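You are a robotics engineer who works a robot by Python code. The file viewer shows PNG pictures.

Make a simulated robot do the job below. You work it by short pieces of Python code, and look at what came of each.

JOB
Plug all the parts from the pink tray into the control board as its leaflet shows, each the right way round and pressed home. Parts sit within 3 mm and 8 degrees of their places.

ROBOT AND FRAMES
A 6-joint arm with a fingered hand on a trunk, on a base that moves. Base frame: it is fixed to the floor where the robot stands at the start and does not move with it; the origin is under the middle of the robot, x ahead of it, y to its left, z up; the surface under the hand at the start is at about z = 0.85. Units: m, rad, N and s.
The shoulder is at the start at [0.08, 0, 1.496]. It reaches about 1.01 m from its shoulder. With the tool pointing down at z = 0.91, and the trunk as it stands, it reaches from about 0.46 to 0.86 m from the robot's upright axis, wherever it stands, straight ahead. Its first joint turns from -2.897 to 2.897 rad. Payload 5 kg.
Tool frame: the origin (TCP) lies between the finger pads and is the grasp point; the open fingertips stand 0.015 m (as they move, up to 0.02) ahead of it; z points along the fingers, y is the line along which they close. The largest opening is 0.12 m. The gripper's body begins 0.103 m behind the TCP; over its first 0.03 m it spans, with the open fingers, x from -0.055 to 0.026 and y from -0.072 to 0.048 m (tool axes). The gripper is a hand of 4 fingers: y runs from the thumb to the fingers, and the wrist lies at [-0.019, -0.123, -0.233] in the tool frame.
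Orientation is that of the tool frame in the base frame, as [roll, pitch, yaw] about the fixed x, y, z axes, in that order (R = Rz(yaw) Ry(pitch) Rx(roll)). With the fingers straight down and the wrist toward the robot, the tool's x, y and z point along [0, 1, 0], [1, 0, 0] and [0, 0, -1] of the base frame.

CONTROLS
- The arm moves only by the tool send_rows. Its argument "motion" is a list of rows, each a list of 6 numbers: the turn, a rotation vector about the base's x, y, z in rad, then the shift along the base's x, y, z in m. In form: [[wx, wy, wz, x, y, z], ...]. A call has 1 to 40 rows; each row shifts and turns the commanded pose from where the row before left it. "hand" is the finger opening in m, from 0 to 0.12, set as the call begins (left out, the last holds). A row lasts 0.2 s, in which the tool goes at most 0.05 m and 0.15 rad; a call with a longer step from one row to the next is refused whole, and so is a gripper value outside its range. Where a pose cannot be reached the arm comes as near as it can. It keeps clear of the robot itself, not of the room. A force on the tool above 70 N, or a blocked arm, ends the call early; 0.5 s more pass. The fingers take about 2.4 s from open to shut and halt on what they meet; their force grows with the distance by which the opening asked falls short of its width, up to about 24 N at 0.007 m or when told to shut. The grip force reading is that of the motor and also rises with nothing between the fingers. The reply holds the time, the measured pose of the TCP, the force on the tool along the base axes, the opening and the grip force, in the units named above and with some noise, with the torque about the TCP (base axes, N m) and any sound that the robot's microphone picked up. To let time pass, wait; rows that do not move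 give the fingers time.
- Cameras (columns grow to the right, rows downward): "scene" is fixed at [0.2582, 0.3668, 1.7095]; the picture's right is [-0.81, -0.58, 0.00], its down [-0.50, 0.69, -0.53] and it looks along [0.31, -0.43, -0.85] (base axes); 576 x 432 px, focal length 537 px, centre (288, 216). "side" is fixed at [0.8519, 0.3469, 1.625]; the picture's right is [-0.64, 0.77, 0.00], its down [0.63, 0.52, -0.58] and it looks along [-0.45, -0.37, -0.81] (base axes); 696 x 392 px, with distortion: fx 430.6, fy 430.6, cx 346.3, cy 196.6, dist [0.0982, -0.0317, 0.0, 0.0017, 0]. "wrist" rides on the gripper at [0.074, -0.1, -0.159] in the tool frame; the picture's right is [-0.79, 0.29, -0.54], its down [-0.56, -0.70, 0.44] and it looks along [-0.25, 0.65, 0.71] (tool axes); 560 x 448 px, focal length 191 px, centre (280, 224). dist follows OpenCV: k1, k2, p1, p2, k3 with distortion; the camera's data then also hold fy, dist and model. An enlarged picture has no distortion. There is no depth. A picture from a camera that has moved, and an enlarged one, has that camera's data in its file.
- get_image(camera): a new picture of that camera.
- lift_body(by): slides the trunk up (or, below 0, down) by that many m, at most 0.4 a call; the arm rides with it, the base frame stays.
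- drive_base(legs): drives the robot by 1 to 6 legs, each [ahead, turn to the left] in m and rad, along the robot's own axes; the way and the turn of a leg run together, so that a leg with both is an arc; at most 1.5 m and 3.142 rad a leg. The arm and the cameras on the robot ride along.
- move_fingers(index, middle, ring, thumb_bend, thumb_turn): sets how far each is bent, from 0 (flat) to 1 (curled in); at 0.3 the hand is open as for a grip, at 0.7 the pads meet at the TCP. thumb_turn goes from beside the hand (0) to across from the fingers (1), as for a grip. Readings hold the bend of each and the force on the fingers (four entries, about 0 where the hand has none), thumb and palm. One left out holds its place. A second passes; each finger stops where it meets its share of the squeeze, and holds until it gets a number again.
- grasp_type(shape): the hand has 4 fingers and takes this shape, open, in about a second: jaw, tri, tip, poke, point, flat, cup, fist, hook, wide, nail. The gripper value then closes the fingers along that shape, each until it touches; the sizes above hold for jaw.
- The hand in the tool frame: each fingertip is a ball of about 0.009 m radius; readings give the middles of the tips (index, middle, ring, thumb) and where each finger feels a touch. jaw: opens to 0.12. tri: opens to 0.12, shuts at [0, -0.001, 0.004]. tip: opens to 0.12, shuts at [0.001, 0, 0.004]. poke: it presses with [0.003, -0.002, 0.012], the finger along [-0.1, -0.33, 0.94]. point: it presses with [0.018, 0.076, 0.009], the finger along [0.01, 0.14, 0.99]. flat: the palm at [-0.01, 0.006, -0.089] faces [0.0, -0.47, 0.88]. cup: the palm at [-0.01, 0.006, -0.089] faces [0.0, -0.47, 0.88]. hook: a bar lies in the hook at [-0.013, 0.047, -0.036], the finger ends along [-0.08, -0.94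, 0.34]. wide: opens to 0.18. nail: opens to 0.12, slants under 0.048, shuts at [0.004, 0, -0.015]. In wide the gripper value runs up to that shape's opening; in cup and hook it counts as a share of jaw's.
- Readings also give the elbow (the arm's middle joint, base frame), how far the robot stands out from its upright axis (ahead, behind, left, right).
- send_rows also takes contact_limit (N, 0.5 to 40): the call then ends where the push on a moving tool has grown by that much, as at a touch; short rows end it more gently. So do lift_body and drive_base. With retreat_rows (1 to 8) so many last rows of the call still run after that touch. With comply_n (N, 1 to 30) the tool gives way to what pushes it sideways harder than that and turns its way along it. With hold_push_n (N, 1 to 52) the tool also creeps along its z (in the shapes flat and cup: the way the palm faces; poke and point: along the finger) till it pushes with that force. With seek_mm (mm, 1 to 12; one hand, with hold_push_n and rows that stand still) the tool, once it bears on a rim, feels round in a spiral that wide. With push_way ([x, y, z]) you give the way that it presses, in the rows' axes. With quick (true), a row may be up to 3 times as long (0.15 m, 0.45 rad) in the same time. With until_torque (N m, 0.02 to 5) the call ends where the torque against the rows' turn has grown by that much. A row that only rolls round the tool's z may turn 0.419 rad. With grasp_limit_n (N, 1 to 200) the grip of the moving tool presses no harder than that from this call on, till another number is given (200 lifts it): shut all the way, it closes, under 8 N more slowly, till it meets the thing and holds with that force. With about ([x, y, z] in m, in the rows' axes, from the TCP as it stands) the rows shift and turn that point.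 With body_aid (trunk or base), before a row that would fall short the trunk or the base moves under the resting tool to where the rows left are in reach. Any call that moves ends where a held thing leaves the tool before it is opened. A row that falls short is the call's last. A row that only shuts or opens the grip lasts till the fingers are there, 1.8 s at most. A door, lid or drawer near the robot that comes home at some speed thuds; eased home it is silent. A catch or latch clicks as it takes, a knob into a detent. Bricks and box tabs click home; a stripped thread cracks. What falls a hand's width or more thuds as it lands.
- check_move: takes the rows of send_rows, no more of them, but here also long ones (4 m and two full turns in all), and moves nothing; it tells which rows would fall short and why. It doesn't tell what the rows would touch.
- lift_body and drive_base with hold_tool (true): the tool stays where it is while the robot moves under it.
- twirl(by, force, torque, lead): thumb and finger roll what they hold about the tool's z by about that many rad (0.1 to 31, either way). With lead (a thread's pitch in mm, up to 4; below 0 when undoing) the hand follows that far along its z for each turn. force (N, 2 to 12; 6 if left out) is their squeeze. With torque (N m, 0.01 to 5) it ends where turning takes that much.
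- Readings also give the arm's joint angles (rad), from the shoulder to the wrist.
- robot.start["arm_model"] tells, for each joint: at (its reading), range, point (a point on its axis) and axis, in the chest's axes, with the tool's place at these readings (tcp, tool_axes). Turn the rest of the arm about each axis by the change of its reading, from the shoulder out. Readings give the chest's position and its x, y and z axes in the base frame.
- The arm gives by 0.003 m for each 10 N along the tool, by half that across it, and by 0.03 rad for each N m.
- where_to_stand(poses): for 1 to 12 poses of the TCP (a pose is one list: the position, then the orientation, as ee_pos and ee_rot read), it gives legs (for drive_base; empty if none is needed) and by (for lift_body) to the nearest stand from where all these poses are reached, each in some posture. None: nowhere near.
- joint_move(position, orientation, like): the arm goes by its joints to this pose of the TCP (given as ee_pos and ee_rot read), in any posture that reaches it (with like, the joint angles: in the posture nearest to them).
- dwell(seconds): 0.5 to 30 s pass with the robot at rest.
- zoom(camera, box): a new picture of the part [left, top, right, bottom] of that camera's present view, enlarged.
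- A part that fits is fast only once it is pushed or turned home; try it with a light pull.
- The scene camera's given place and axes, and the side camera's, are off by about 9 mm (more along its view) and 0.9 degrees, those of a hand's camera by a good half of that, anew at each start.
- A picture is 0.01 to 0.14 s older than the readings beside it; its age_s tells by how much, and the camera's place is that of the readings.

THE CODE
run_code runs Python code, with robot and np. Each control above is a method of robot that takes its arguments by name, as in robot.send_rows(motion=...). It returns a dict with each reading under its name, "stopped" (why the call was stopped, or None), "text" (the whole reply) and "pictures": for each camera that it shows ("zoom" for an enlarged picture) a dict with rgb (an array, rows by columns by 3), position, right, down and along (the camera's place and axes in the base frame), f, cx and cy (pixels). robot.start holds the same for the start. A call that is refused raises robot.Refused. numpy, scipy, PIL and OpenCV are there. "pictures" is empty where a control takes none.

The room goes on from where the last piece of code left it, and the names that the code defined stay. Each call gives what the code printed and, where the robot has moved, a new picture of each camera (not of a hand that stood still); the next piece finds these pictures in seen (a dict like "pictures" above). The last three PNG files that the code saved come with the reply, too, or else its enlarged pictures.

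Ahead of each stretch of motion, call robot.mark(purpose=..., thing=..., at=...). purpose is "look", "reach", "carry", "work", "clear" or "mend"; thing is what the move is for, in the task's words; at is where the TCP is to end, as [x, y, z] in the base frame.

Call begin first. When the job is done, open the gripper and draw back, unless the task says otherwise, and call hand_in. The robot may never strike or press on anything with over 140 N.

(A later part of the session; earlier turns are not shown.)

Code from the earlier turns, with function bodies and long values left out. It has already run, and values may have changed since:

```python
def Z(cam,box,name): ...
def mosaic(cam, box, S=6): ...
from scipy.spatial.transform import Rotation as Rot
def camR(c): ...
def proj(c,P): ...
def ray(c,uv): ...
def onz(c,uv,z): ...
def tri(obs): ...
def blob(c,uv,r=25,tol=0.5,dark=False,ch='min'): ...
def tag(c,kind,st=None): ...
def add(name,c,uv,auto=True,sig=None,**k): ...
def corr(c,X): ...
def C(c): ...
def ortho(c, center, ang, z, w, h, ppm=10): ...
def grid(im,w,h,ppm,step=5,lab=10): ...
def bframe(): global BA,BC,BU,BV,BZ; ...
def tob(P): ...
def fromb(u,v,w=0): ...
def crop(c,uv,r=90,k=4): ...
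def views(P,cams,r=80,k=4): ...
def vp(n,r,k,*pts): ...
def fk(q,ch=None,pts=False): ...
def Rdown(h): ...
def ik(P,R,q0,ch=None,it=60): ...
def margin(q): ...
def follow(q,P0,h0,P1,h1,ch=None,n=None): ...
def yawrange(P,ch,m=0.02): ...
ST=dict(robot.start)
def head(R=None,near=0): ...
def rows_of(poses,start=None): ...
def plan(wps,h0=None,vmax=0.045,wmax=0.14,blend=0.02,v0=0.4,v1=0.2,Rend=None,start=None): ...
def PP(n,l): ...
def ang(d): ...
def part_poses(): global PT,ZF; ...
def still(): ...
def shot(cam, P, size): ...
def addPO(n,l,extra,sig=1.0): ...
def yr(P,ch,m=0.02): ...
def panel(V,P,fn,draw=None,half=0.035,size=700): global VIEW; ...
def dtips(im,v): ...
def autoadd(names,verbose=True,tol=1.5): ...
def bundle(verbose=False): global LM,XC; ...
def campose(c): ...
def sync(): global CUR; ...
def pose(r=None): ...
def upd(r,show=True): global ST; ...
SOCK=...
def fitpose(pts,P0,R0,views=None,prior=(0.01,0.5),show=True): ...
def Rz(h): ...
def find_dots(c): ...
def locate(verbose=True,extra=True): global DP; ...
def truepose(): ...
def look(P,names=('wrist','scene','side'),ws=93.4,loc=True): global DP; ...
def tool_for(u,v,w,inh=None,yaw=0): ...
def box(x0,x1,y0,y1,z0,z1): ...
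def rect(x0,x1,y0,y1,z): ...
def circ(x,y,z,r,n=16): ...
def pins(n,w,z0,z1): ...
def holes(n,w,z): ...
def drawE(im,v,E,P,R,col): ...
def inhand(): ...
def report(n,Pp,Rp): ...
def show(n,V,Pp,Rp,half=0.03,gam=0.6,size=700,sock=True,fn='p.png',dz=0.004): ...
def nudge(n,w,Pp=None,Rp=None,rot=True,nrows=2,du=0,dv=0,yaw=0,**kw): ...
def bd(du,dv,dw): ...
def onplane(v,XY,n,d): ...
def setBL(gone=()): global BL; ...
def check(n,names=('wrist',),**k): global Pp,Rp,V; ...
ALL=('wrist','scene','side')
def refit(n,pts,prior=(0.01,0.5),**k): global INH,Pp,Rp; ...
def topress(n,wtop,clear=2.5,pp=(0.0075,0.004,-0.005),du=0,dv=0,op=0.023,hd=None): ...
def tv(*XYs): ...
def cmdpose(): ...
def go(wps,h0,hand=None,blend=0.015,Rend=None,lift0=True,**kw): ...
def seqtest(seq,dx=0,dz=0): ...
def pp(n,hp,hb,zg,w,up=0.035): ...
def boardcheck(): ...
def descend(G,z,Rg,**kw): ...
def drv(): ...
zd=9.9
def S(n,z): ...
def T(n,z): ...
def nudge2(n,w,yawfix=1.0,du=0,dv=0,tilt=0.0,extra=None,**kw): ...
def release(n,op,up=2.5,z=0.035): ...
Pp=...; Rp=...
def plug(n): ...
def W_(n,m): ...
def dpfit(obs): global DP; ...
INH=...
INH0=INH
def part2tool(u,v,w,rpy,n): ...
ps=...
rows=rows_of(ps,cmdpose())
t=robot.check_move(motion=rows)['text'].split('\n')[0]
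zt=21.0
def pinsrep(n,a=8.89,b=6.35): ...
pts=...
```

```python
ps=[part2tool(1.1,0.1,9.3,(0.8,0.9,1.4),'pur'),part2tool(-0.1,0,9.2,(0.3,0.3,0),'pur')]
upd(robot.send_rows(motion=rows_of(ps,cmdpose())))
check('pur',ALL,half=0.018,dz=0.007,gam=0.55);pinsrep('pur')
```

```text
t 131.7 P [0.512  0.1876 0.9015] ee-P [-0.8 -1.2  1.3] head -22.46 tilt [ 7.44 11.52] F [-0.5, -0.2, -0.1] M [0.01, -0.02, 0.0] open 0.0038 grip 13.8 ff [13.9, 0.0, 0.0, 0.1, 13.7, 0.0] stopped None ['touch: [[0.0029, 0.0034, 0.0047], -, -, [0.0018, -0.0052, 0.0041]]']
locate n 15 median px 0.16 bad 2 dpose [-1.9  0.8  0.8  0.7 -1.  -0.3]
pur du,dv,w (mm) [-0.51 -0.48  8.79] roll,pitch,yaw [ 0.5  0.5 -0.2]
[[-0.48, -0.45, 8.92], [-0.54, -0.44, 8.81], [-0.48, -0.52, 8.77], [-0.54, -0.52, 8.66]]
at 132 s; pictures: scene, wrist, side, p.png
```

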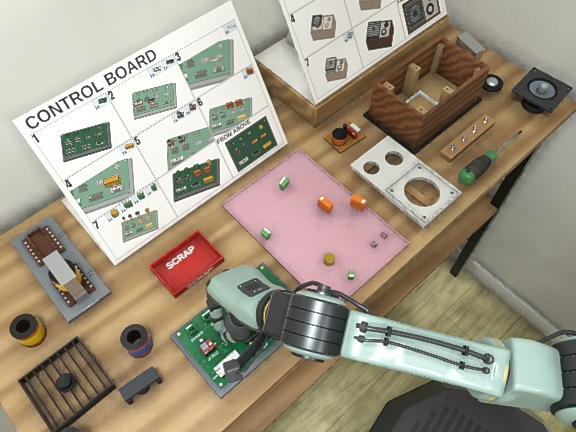

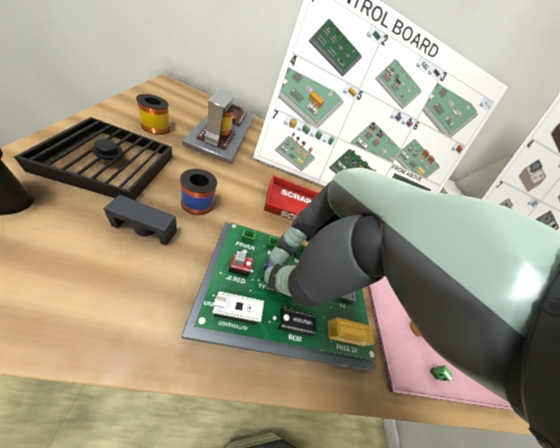

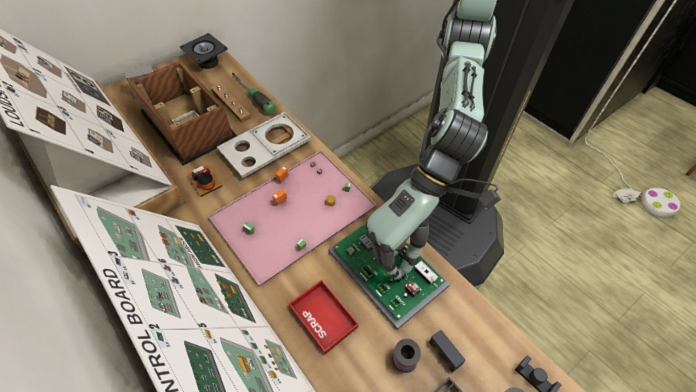

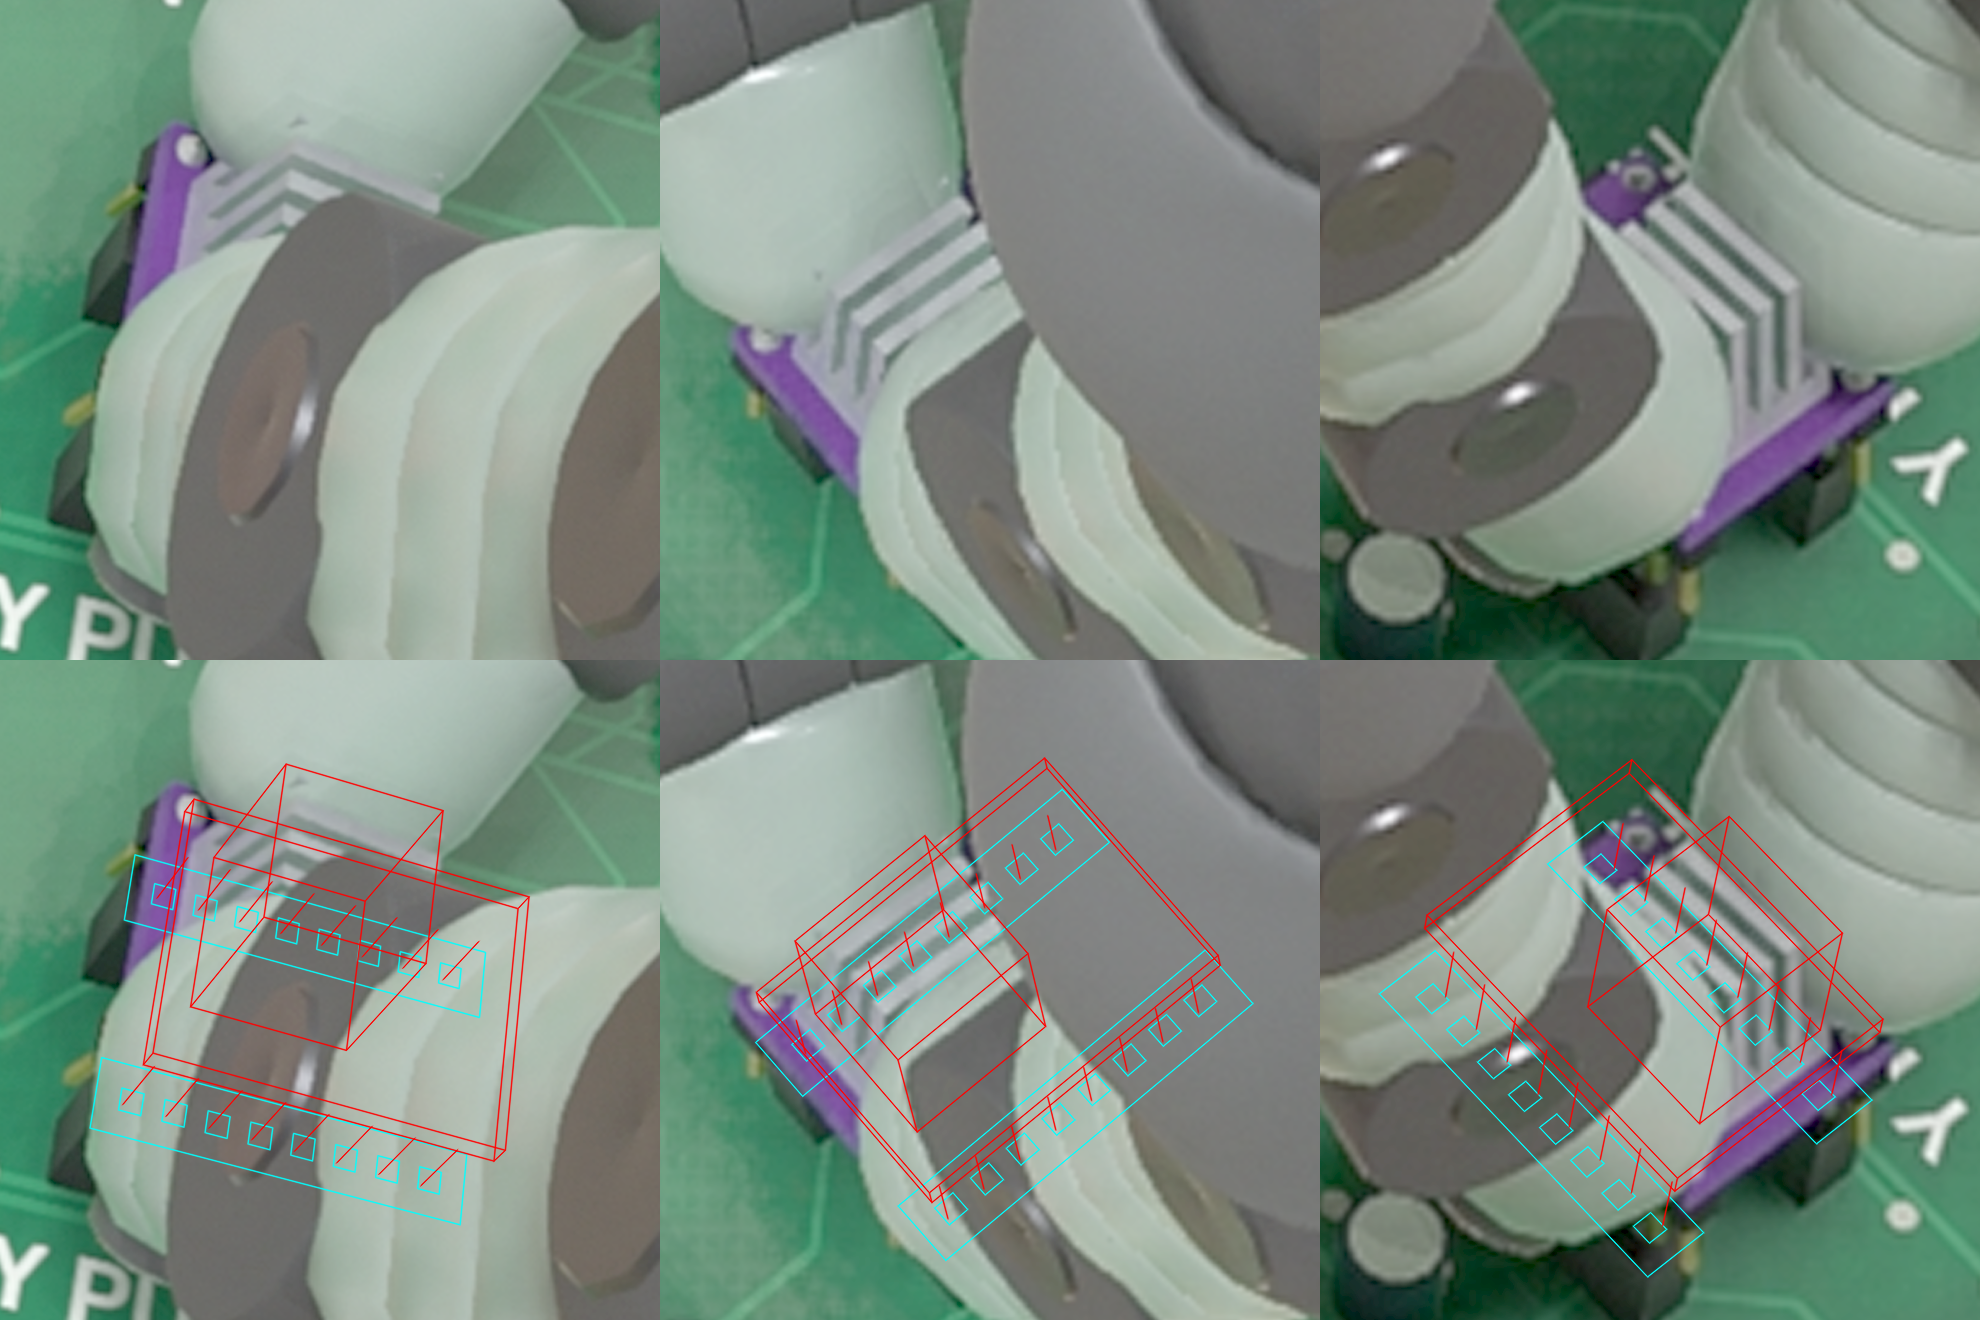

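```python
pts=[((-8.89,6.35,zd),(189,149)),((-8.89,6.35,0),(110,211)),((-8.89,-6.35,0),(67,417)),((-8.5,2.03,zt),(297,149)),((0.5,2.03,zt),(440,204)),((-8.5,0,zt),(291,181)),((-8.5,-2.03,zt),(287,213)),
((-8.89,6.35,zd),(764,338)),((-8.89,6.35,0),(755,413)),((-8.89,-6.35,0),(895,586)),((-8.5,2.03,zt),(833,296)),((0.5,2.03,zt),(965,204)),((-8.5,0,zt),(857,321)),((-8.5,-2.03,zt),(881,346)),
((8.89,-6.35,zd),(1638,175)),((-8.89,-6.35,0),(1861,483)),((-8.89,6.35,0),(1689,611)),((0.5,-2.03,zt),(1680,186)),((-8.5,-2.03,zt),(1793,283)),((0.5,0,zt),(1654,206)),((-8.5,0,zt),(1766,304)),((0.5,2.03,zt),(1628,227)),((-8.5,2.03,zt),(1740,325))]
refit('pur',pts,half=0.018,dz=0.007,gam=0.55);pinsrep('pur')
print(Rot.from_matrix(INH[1]).as_euler('xyz',degrees=True),Rot.from_matrix(INH0[1]).as_euler('xyz',degrees=True),INH0[0]*1000)
```

```text
fit P [0.5147 0.1889 0.8791] rpy [   1.7   12.  -101.8] res [10, -4, 2, -4, 6, -3, 2, -3, 1, 2, 3, 0, 2, 3, 2, -2, -3, 4, -1, -1, 2, 2, 1, 3, 1, 5, 1, 7, 2, 2, 3, -5, 6, -4, 0, 3, 1, 5, -1, 3, 0, 5, -3, 2, -1, 4]
pur du,dv,w (mm) [-3.88  0.16  7.83] roll,pitch,yaw [ 1.7 12.  -0.2]
INH [-2.3016 -0.0666 22.1448]
[[-3.62, 0.2, 9.86], [-3.75, 0.2, 9.5], [-4.01, 0.12, 6.15], [-4.14, 0.13, 5.79]]
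[176.7649   0.8114 170.1844] [174.8211  -0.9093 174.3969] [-2.5425 -1.1067 22.4552]
at 132 s; pictures: p.png
```

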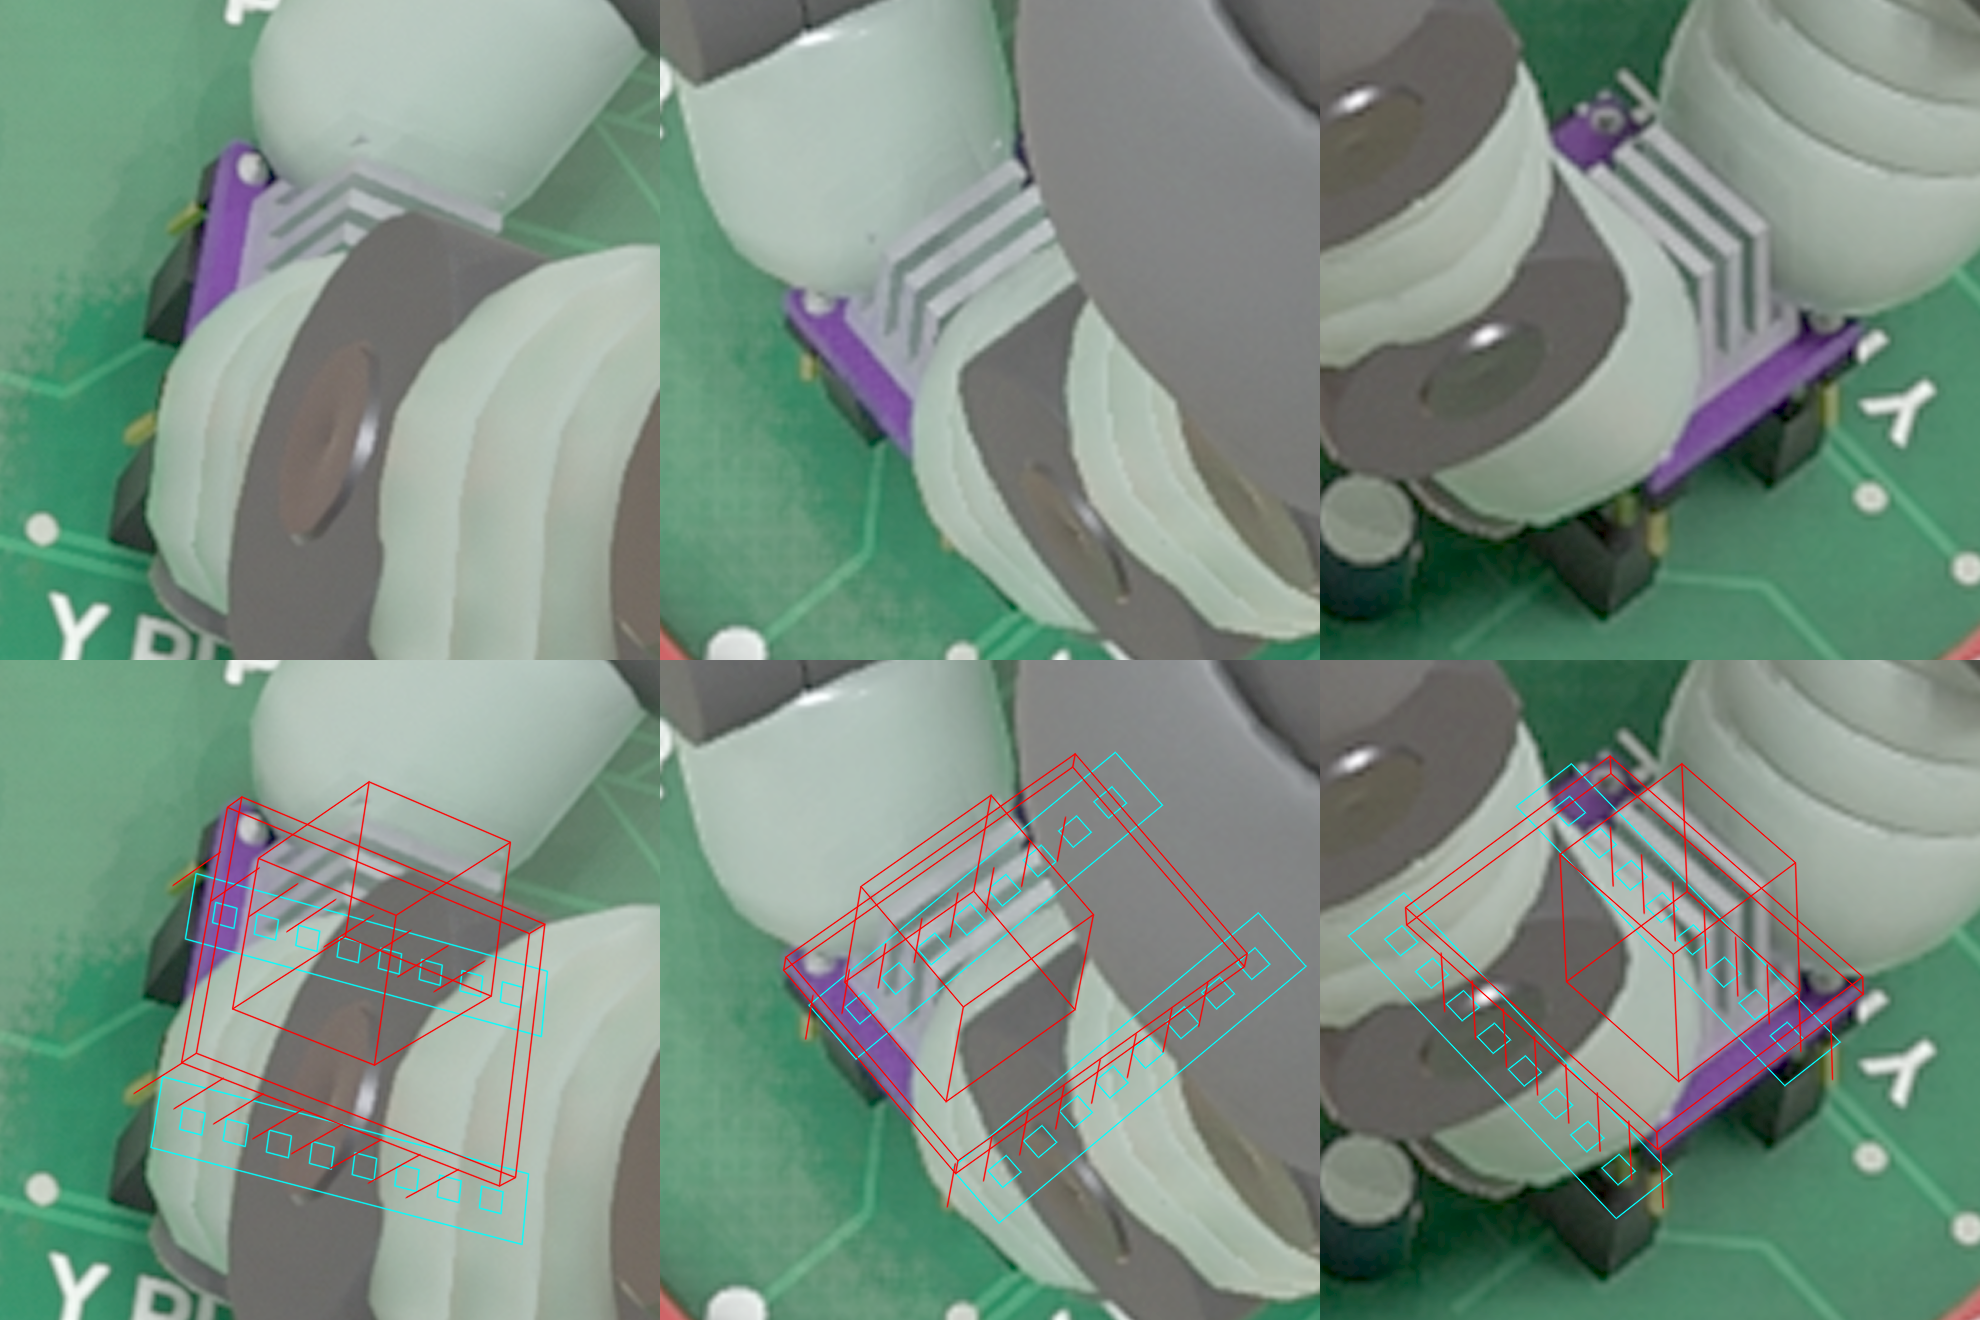

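```python
ps=[part2tool(-2.4,0.1,8.5,(1.2,8,-0.1),'pur'),part2tool(-1.1,0.05,9.0,(0.7,3.8,0),'pur'),part2tool(-0.4,0,9.2,(0.3,1.0,0),'pur'),part2tool(-0.15,0,9.2,(0.2,0,0),'pur')]
robot.mark(purpose='mend',thing='purple driver',at=ps[-1][0].tolist())
upd(robot.send_rows(motion=rows_of(ps,cmdpose()),contact_limit=6))
check('pur',ALL,half=0.018,dz=0.007,gam=0.55);pinsrep('pur')
```

```text
t 132.8 P [0.5135 0.1884 0.9036] ee-P [ 0.   0.  -0.3] head -21.41 tilt [3.43 0.32] F [-0.3, 0.2, 0.0] M [-0.03, 0.01, 0.03] open 0.0038 grip 14.2 ff [13.3, 0.1, 0.0, 0.0, 13.3, 0.1] stopped None ['touch: [[0.0035, 0.004, 0.0053], -, -, [0.0015, -0.0061, 0.0042]]']
locate n 14 median px 0.13 bad 0 dpose [-2.3  0.2 -0.3  0.9 -0.9 -0. ]
pur du,dv,w (mm) [-0.49  1.05 10.05] roll,pitch,yaw [ 0.1  0.1 -0. ]
[[-0.49, 1.05, 10.07], [-0.49, 1.05, 10.05], [-0.49, 1.04, 10.05], [-0.49, 1.04, 10.03]]
at 133 s; pictures: scene, wrist, side, p.png
```

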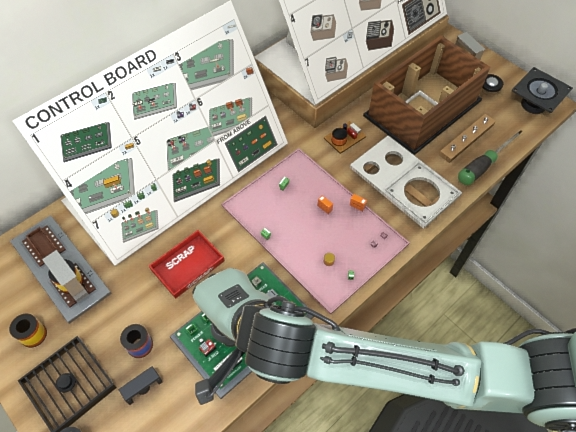

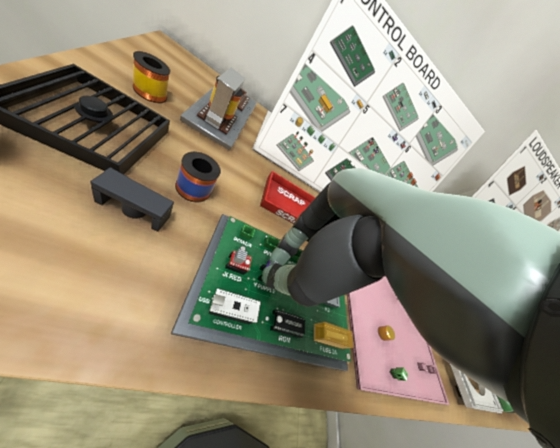

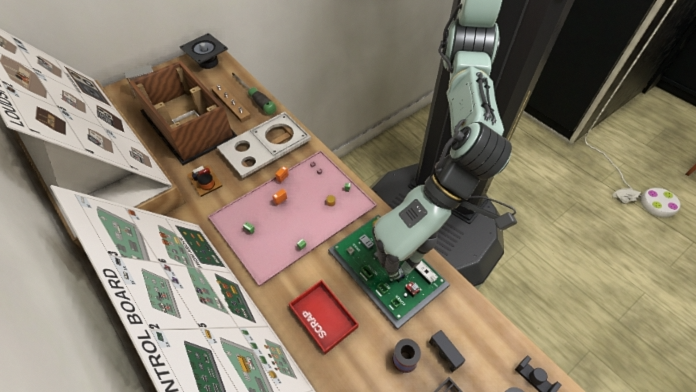

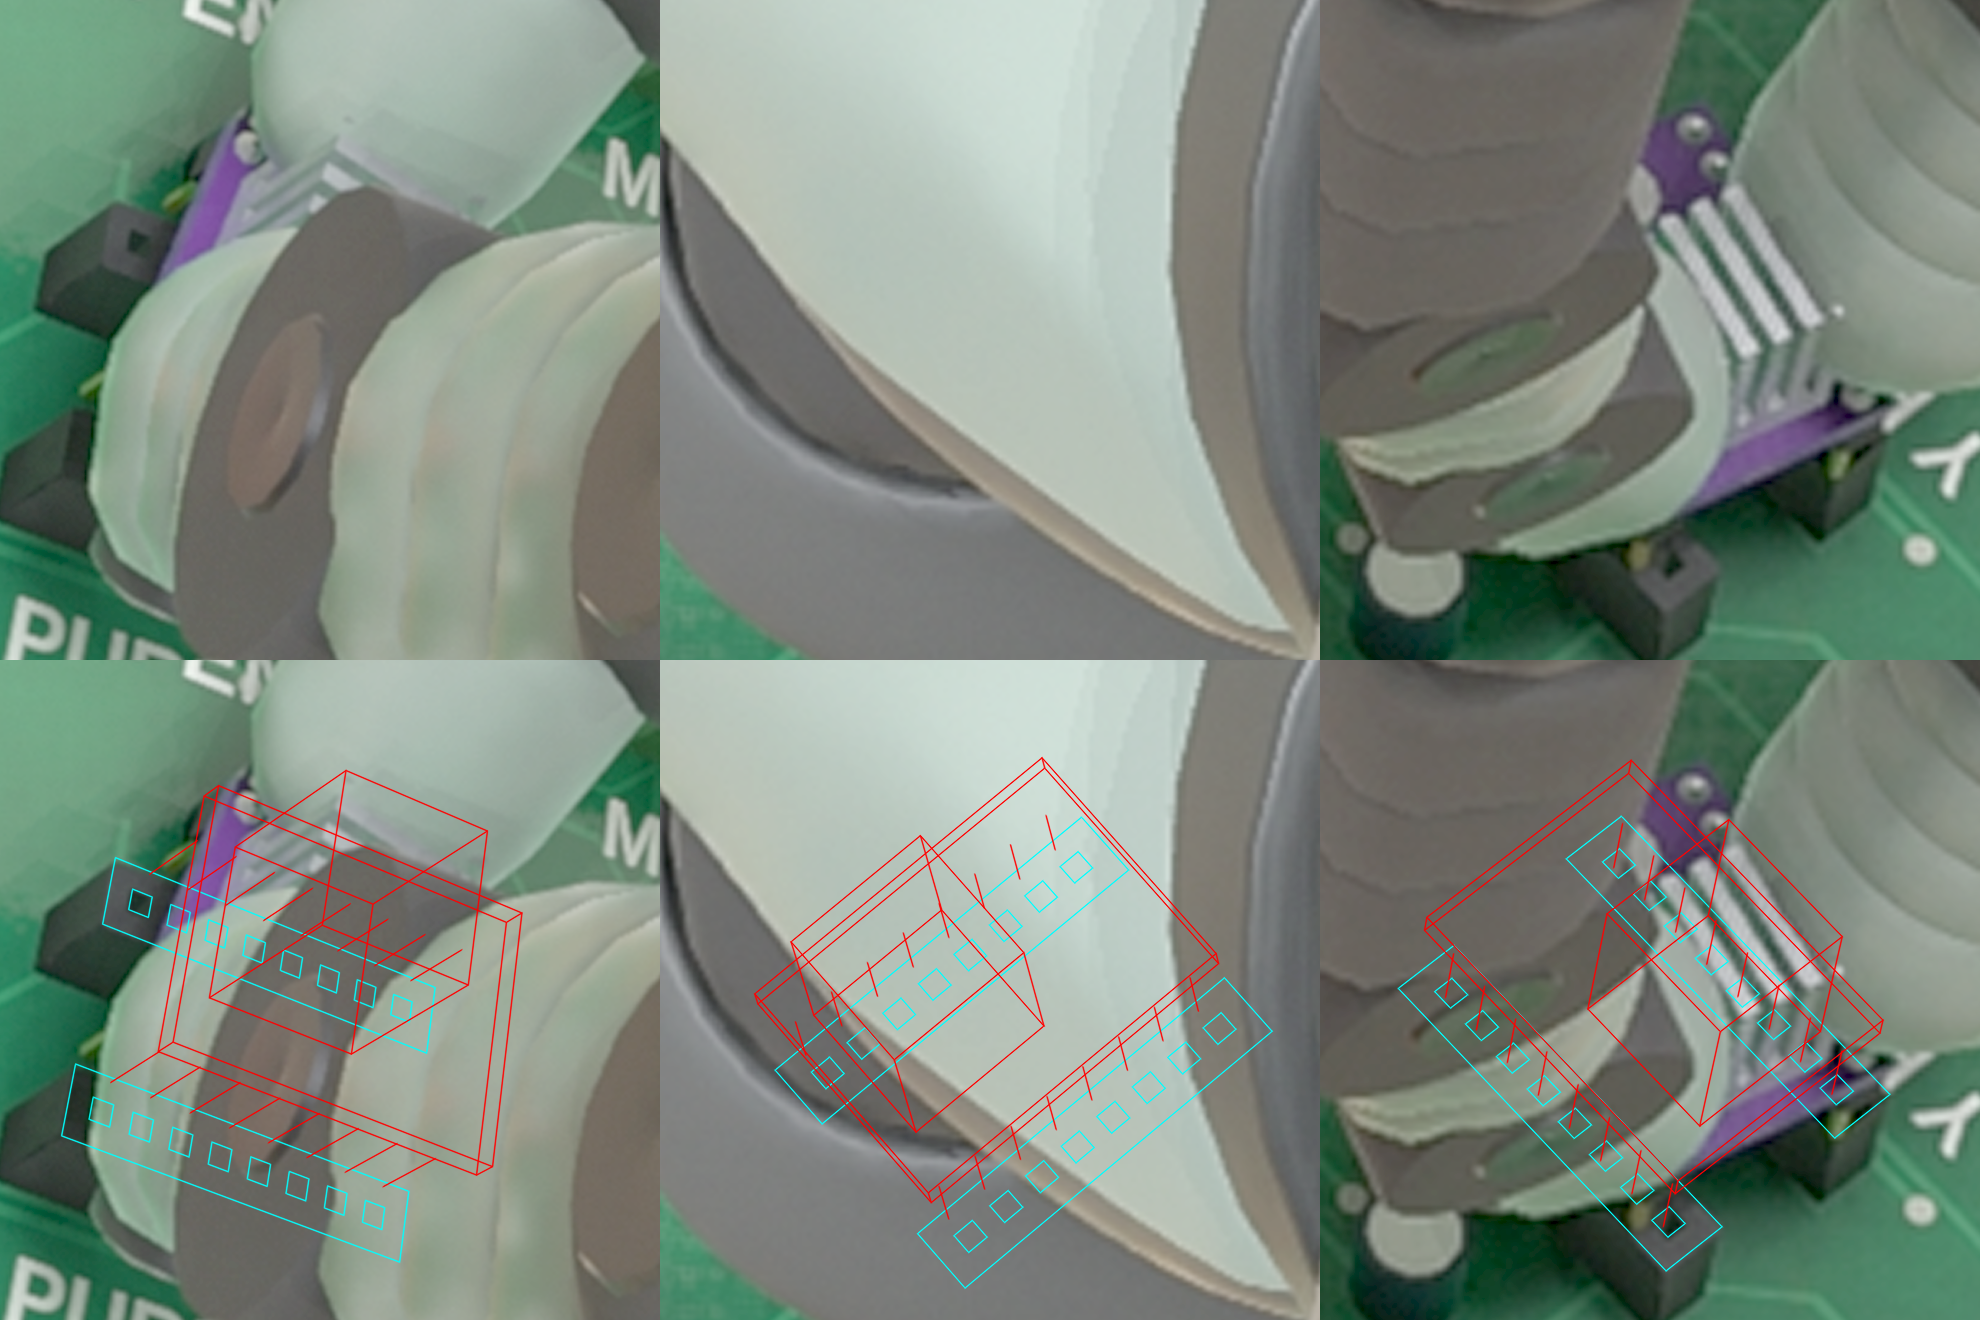

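```python
pts=[((-8.89,6.35,zd),(247,145)),((-8.89,6.35,0),(166,204)),((-8.89,-6.35,0),(82,391)),((-8.5,2.03,zt),(339,144)),((-8.5,0,zt),(328,173)),((-8.5,-2.03,zt),(314,202)),
((8.89,-6.35,zd),(1692,127)),((6.35,-6.35,zd),(1714,165)),((-8.89,-6.35,0),(1835,477)),((-8.89,6.35,0),(1638,563)),((0.5,-2.03,zt),(1729,190)),((-8.5,-2.03,zt),(1814,326)),((0.5,0,zt),(1698,204)),((-8.5,0,zt),(1781,340)),((0.5,2.03,zt),(1667,217)),((-8.5,2.03,zt),(1748,353))]
refit('pur',pts,half=0.018,dz=0.007,gam=0.55);pinsrep('pur')
print(Rot.from_matrix(INH[1]).as_euler('xyz',degrees=True))
print(ST['fingertips'],ST['touch'])
for t_ in (ST['fingertips'][0],ST['fingertips'][3]): print((INH[1].T@(np.array(t_)-INH[0])*1000).round(1))
```

```text
fit P [0.5143 0.1862 0.8814] rpy [   1.5    0.1 -113.8] res [7, -1, 1, -1, 3, -1, -2, -1, -3, 1, -2, 4, 2, 2, 3, 1, 2, -4, 1, 2, -1, 0, -1, -2, -2, 0, 0, -1, -3, 2, 1, 1]
pur du,dv,w (mm) [-1.18  0.32 10.09] roll,pitch,yaw [  1.5   0.1 -12.3]
INH [-1.7488 -0.8939 22.0762]
[[0.38, 2.06, 10.27], [-2.32, 2.36, 9.94], [-0.03, -1.72, 10.23], [-2.73, -1.42, 9.91]]
[ 178.4266    1.4547 -177.582 ]
[[0.0015, 0.0102, 0.0058], [-0.011, -0.0028, -0.0683], [-0.0331, -0.0046, -0.0772], [0.0034, -0.0122, 0.0039]] [[0.0035, 0.004, 0.0053], None, None, [0.0015, -0.0061, 0.0042]]
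[-3.3 10.5 16.7]
[ -4.2 -12.   18. ]
at 133 s; pictures: p.png
```

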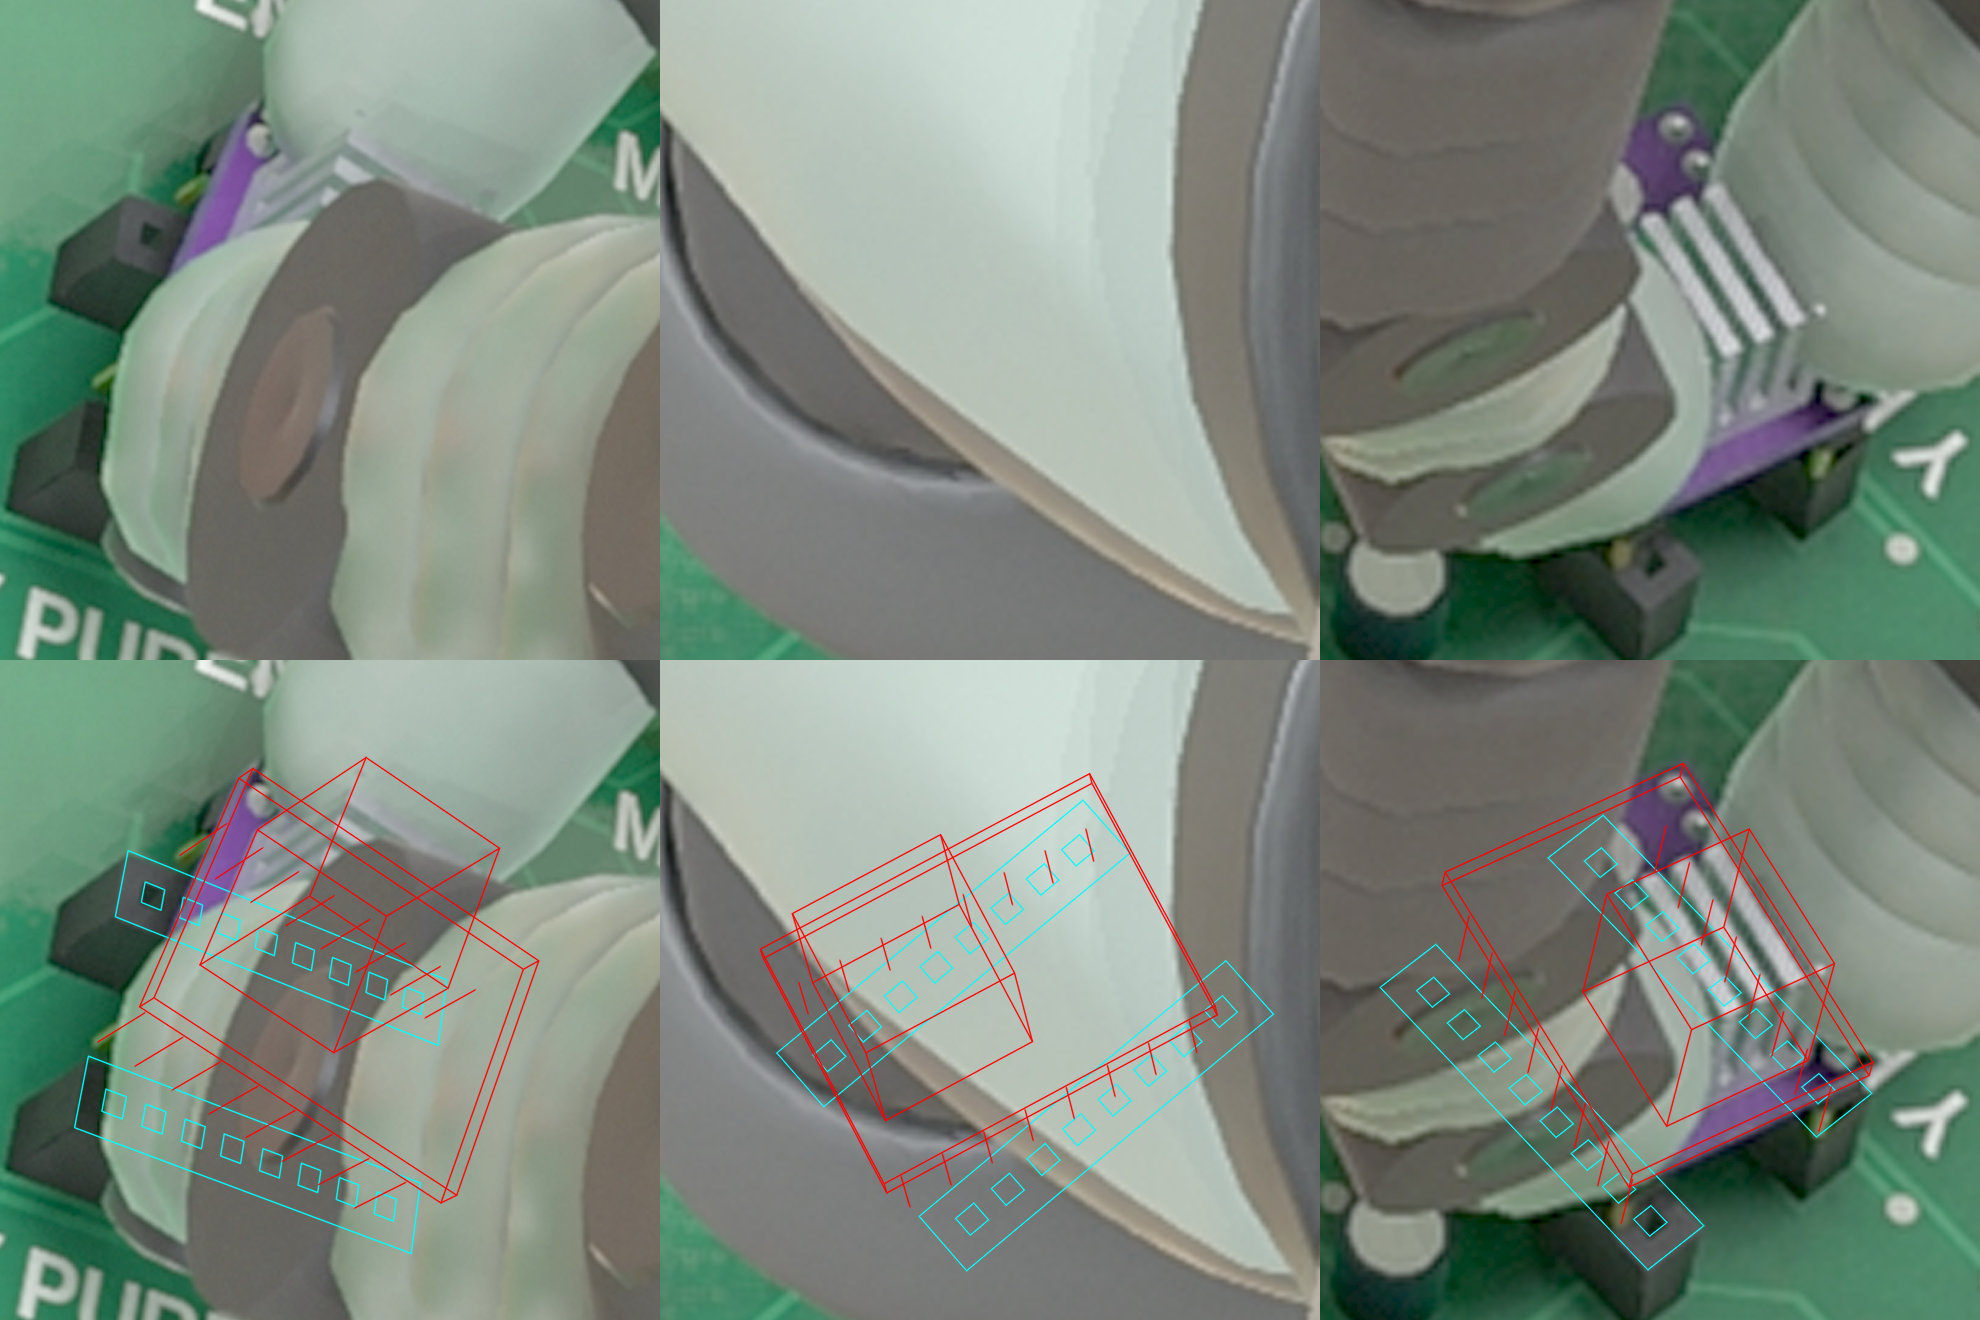

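```python
ps=[part2tool(-0.6,0.15,9.9,(0.9,0,-5.5),'pur'),part2tool(-0.2,0,9.6,(0.4,0,-1.0),'pur'),part2tool(-0.1,0,9.3,(0.2,0,0),'pur')]
robot.mark(purpose='mend',thing='purple driver',at=ps[-1][0].tolist())
upd(robot.send_rows(motion=rows_of(ps,cmdpose())))
print(ST['fingertips'])
check('pur',('wrist','side'),half=0.016,dz=0.007,gam=0.55);pinsrep('pur')
```

```text
t 133.8 P [0.513  0.1875 0.9023] ee-P [-1.2 -1.3  0.2] head -8.88 tilt [2.28 1.03] F [0.1, -1.5, 0.0] M [0.03, -0.01, 0.0] open 0.0037 grip 14.5 ff [12.9, 0.0, 0.1, 0.0, 13.0, 0.1] stopped None ['touch: [[0.0026, 0.0031, 0.0048], -, -, [0.0012, -0.0052, 0.0038]]']
[[0.0023, 0.0095, 0.005], [-0.011, -0.0028, -0.0683], [-0.0331, -0.0046, -0.0772], [0.0017, -0.0121, 0.0026]]
locate n 17 median px 0.20 bad 1 dpose [-2.   1.6 -0.1  0.5 -1.3 -0.2]
pur du,dv,w (mm) [ 0.22 -0.48  8.65] roll,pitch,yaw [ 0.4 -0.1  0.3]
[[0.19, -0.52, 8.68], [0.25, -0.52, 8.59], [0.19, -0.43, 8.72], [0.25, -0.43, 8.63]]
at 134 s; pictures: scene, wrist, side, p.png
```

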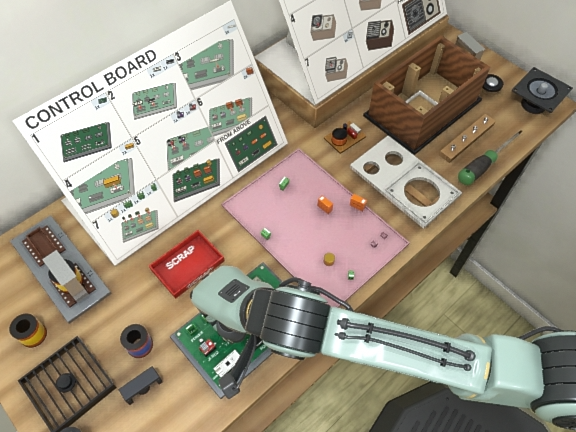

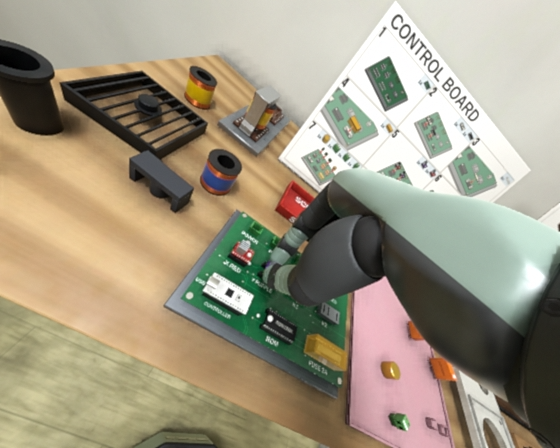

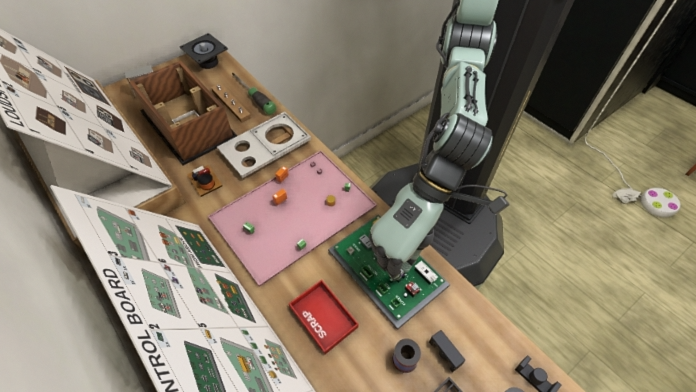

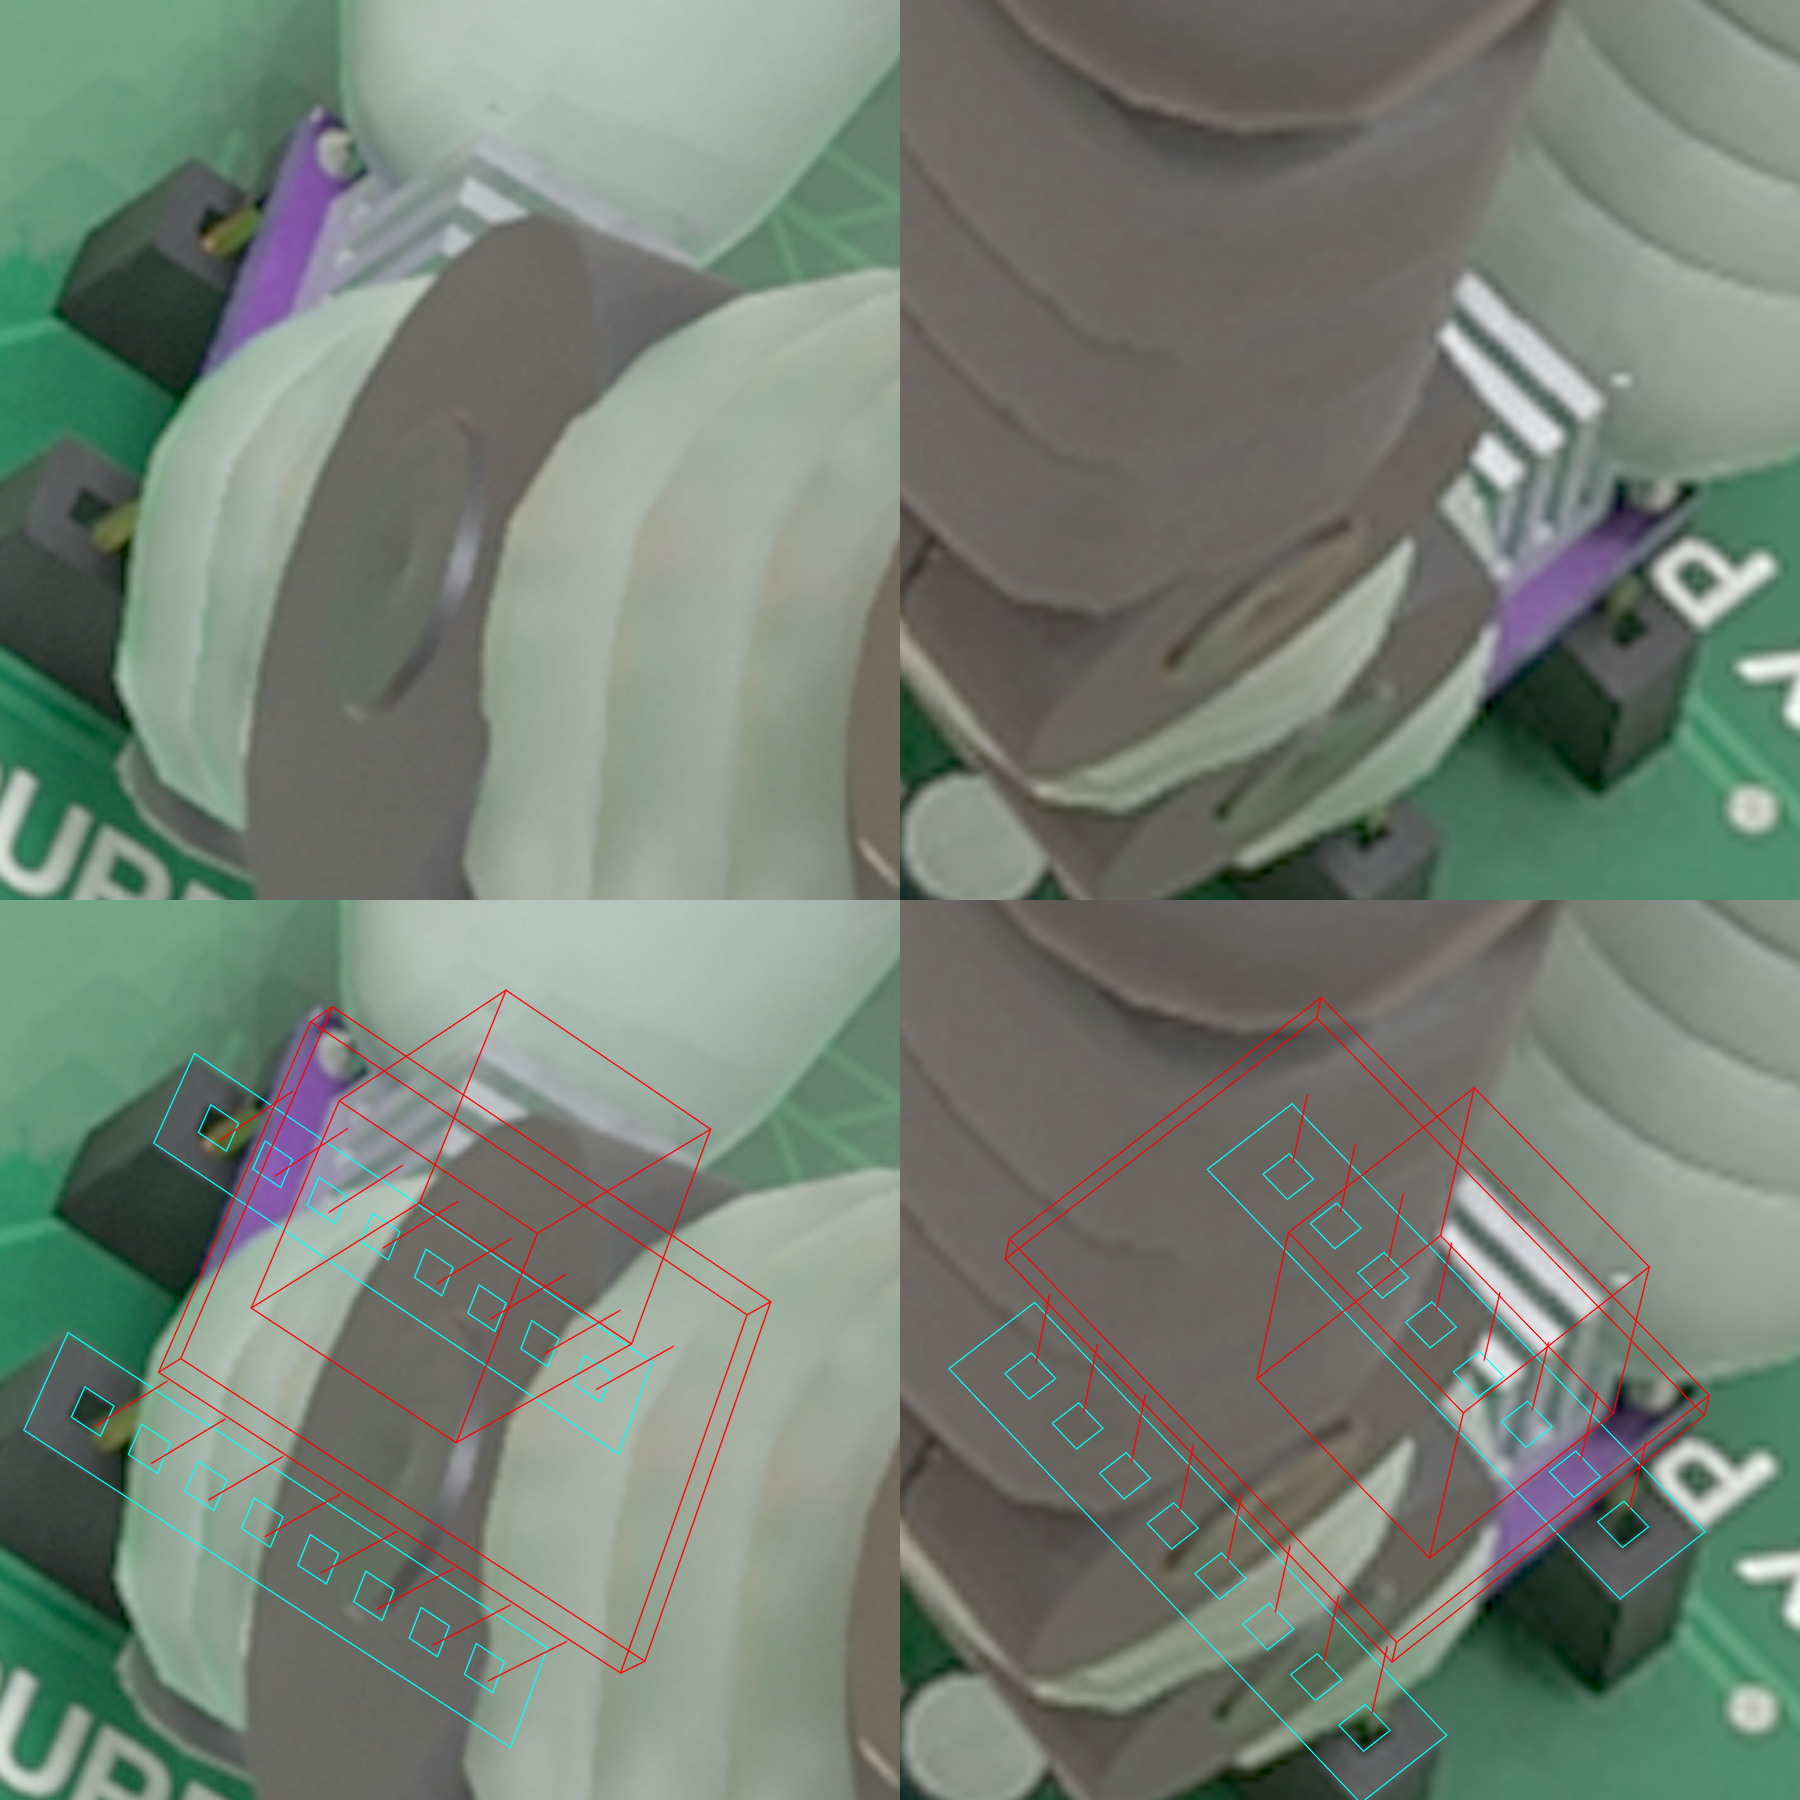

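```python
pts=[((-8.89,6.35,zd),(335,152)),((-8.89,6.35,0),(210,243)),((-8.89,-6.35,0),(102,545)),((-8.5,2.03,zt),(479,147)),((-8.5,0,zt),(465,189)),((-8.5,-2.03,zt),(447,236)),
((-8.89,-6.35,zd),(1660,494)),((0.5,-2.03,zt),(1460,283)),((-8.5,-2.03,zt),(1595,410)),((-8.5,0,zt),(1555,446)),((-8.5,2.03,zt),(1516,480)),((-8.89,-6.35,0),(1620,612)),((-8.89,6.35,0),(1374,832))]
refit('pur',pts,half=0.016,dz=0.007,gam=0.55);pinsrep('pur')
```

```text
fit P [0.5134 0.185  0.8799] rpy [ -0.1  -0.8 -99.9] res [6, -4, 2, -2, -8, -14, -10, -4, -14, 2, -14, 4, -2, -4, -40, -41, 4, 9, 3, 7, 1, 8, 7, -3, 2, -12]
pur du,dv,w (mm) [ 0.17 -0.3   8.55] roll,pitch,yaw [-0.1 -0.8  1.7]
INH [-1.7093 -0.7166 22.1915]
[[-0.01, -0.57, 8.41], [0.37, -0.56, 8.43], [-0.02, -0.03, 8.66], [0.36, -0.03, 8.69]]
at 134 s; pictures: p.png
```

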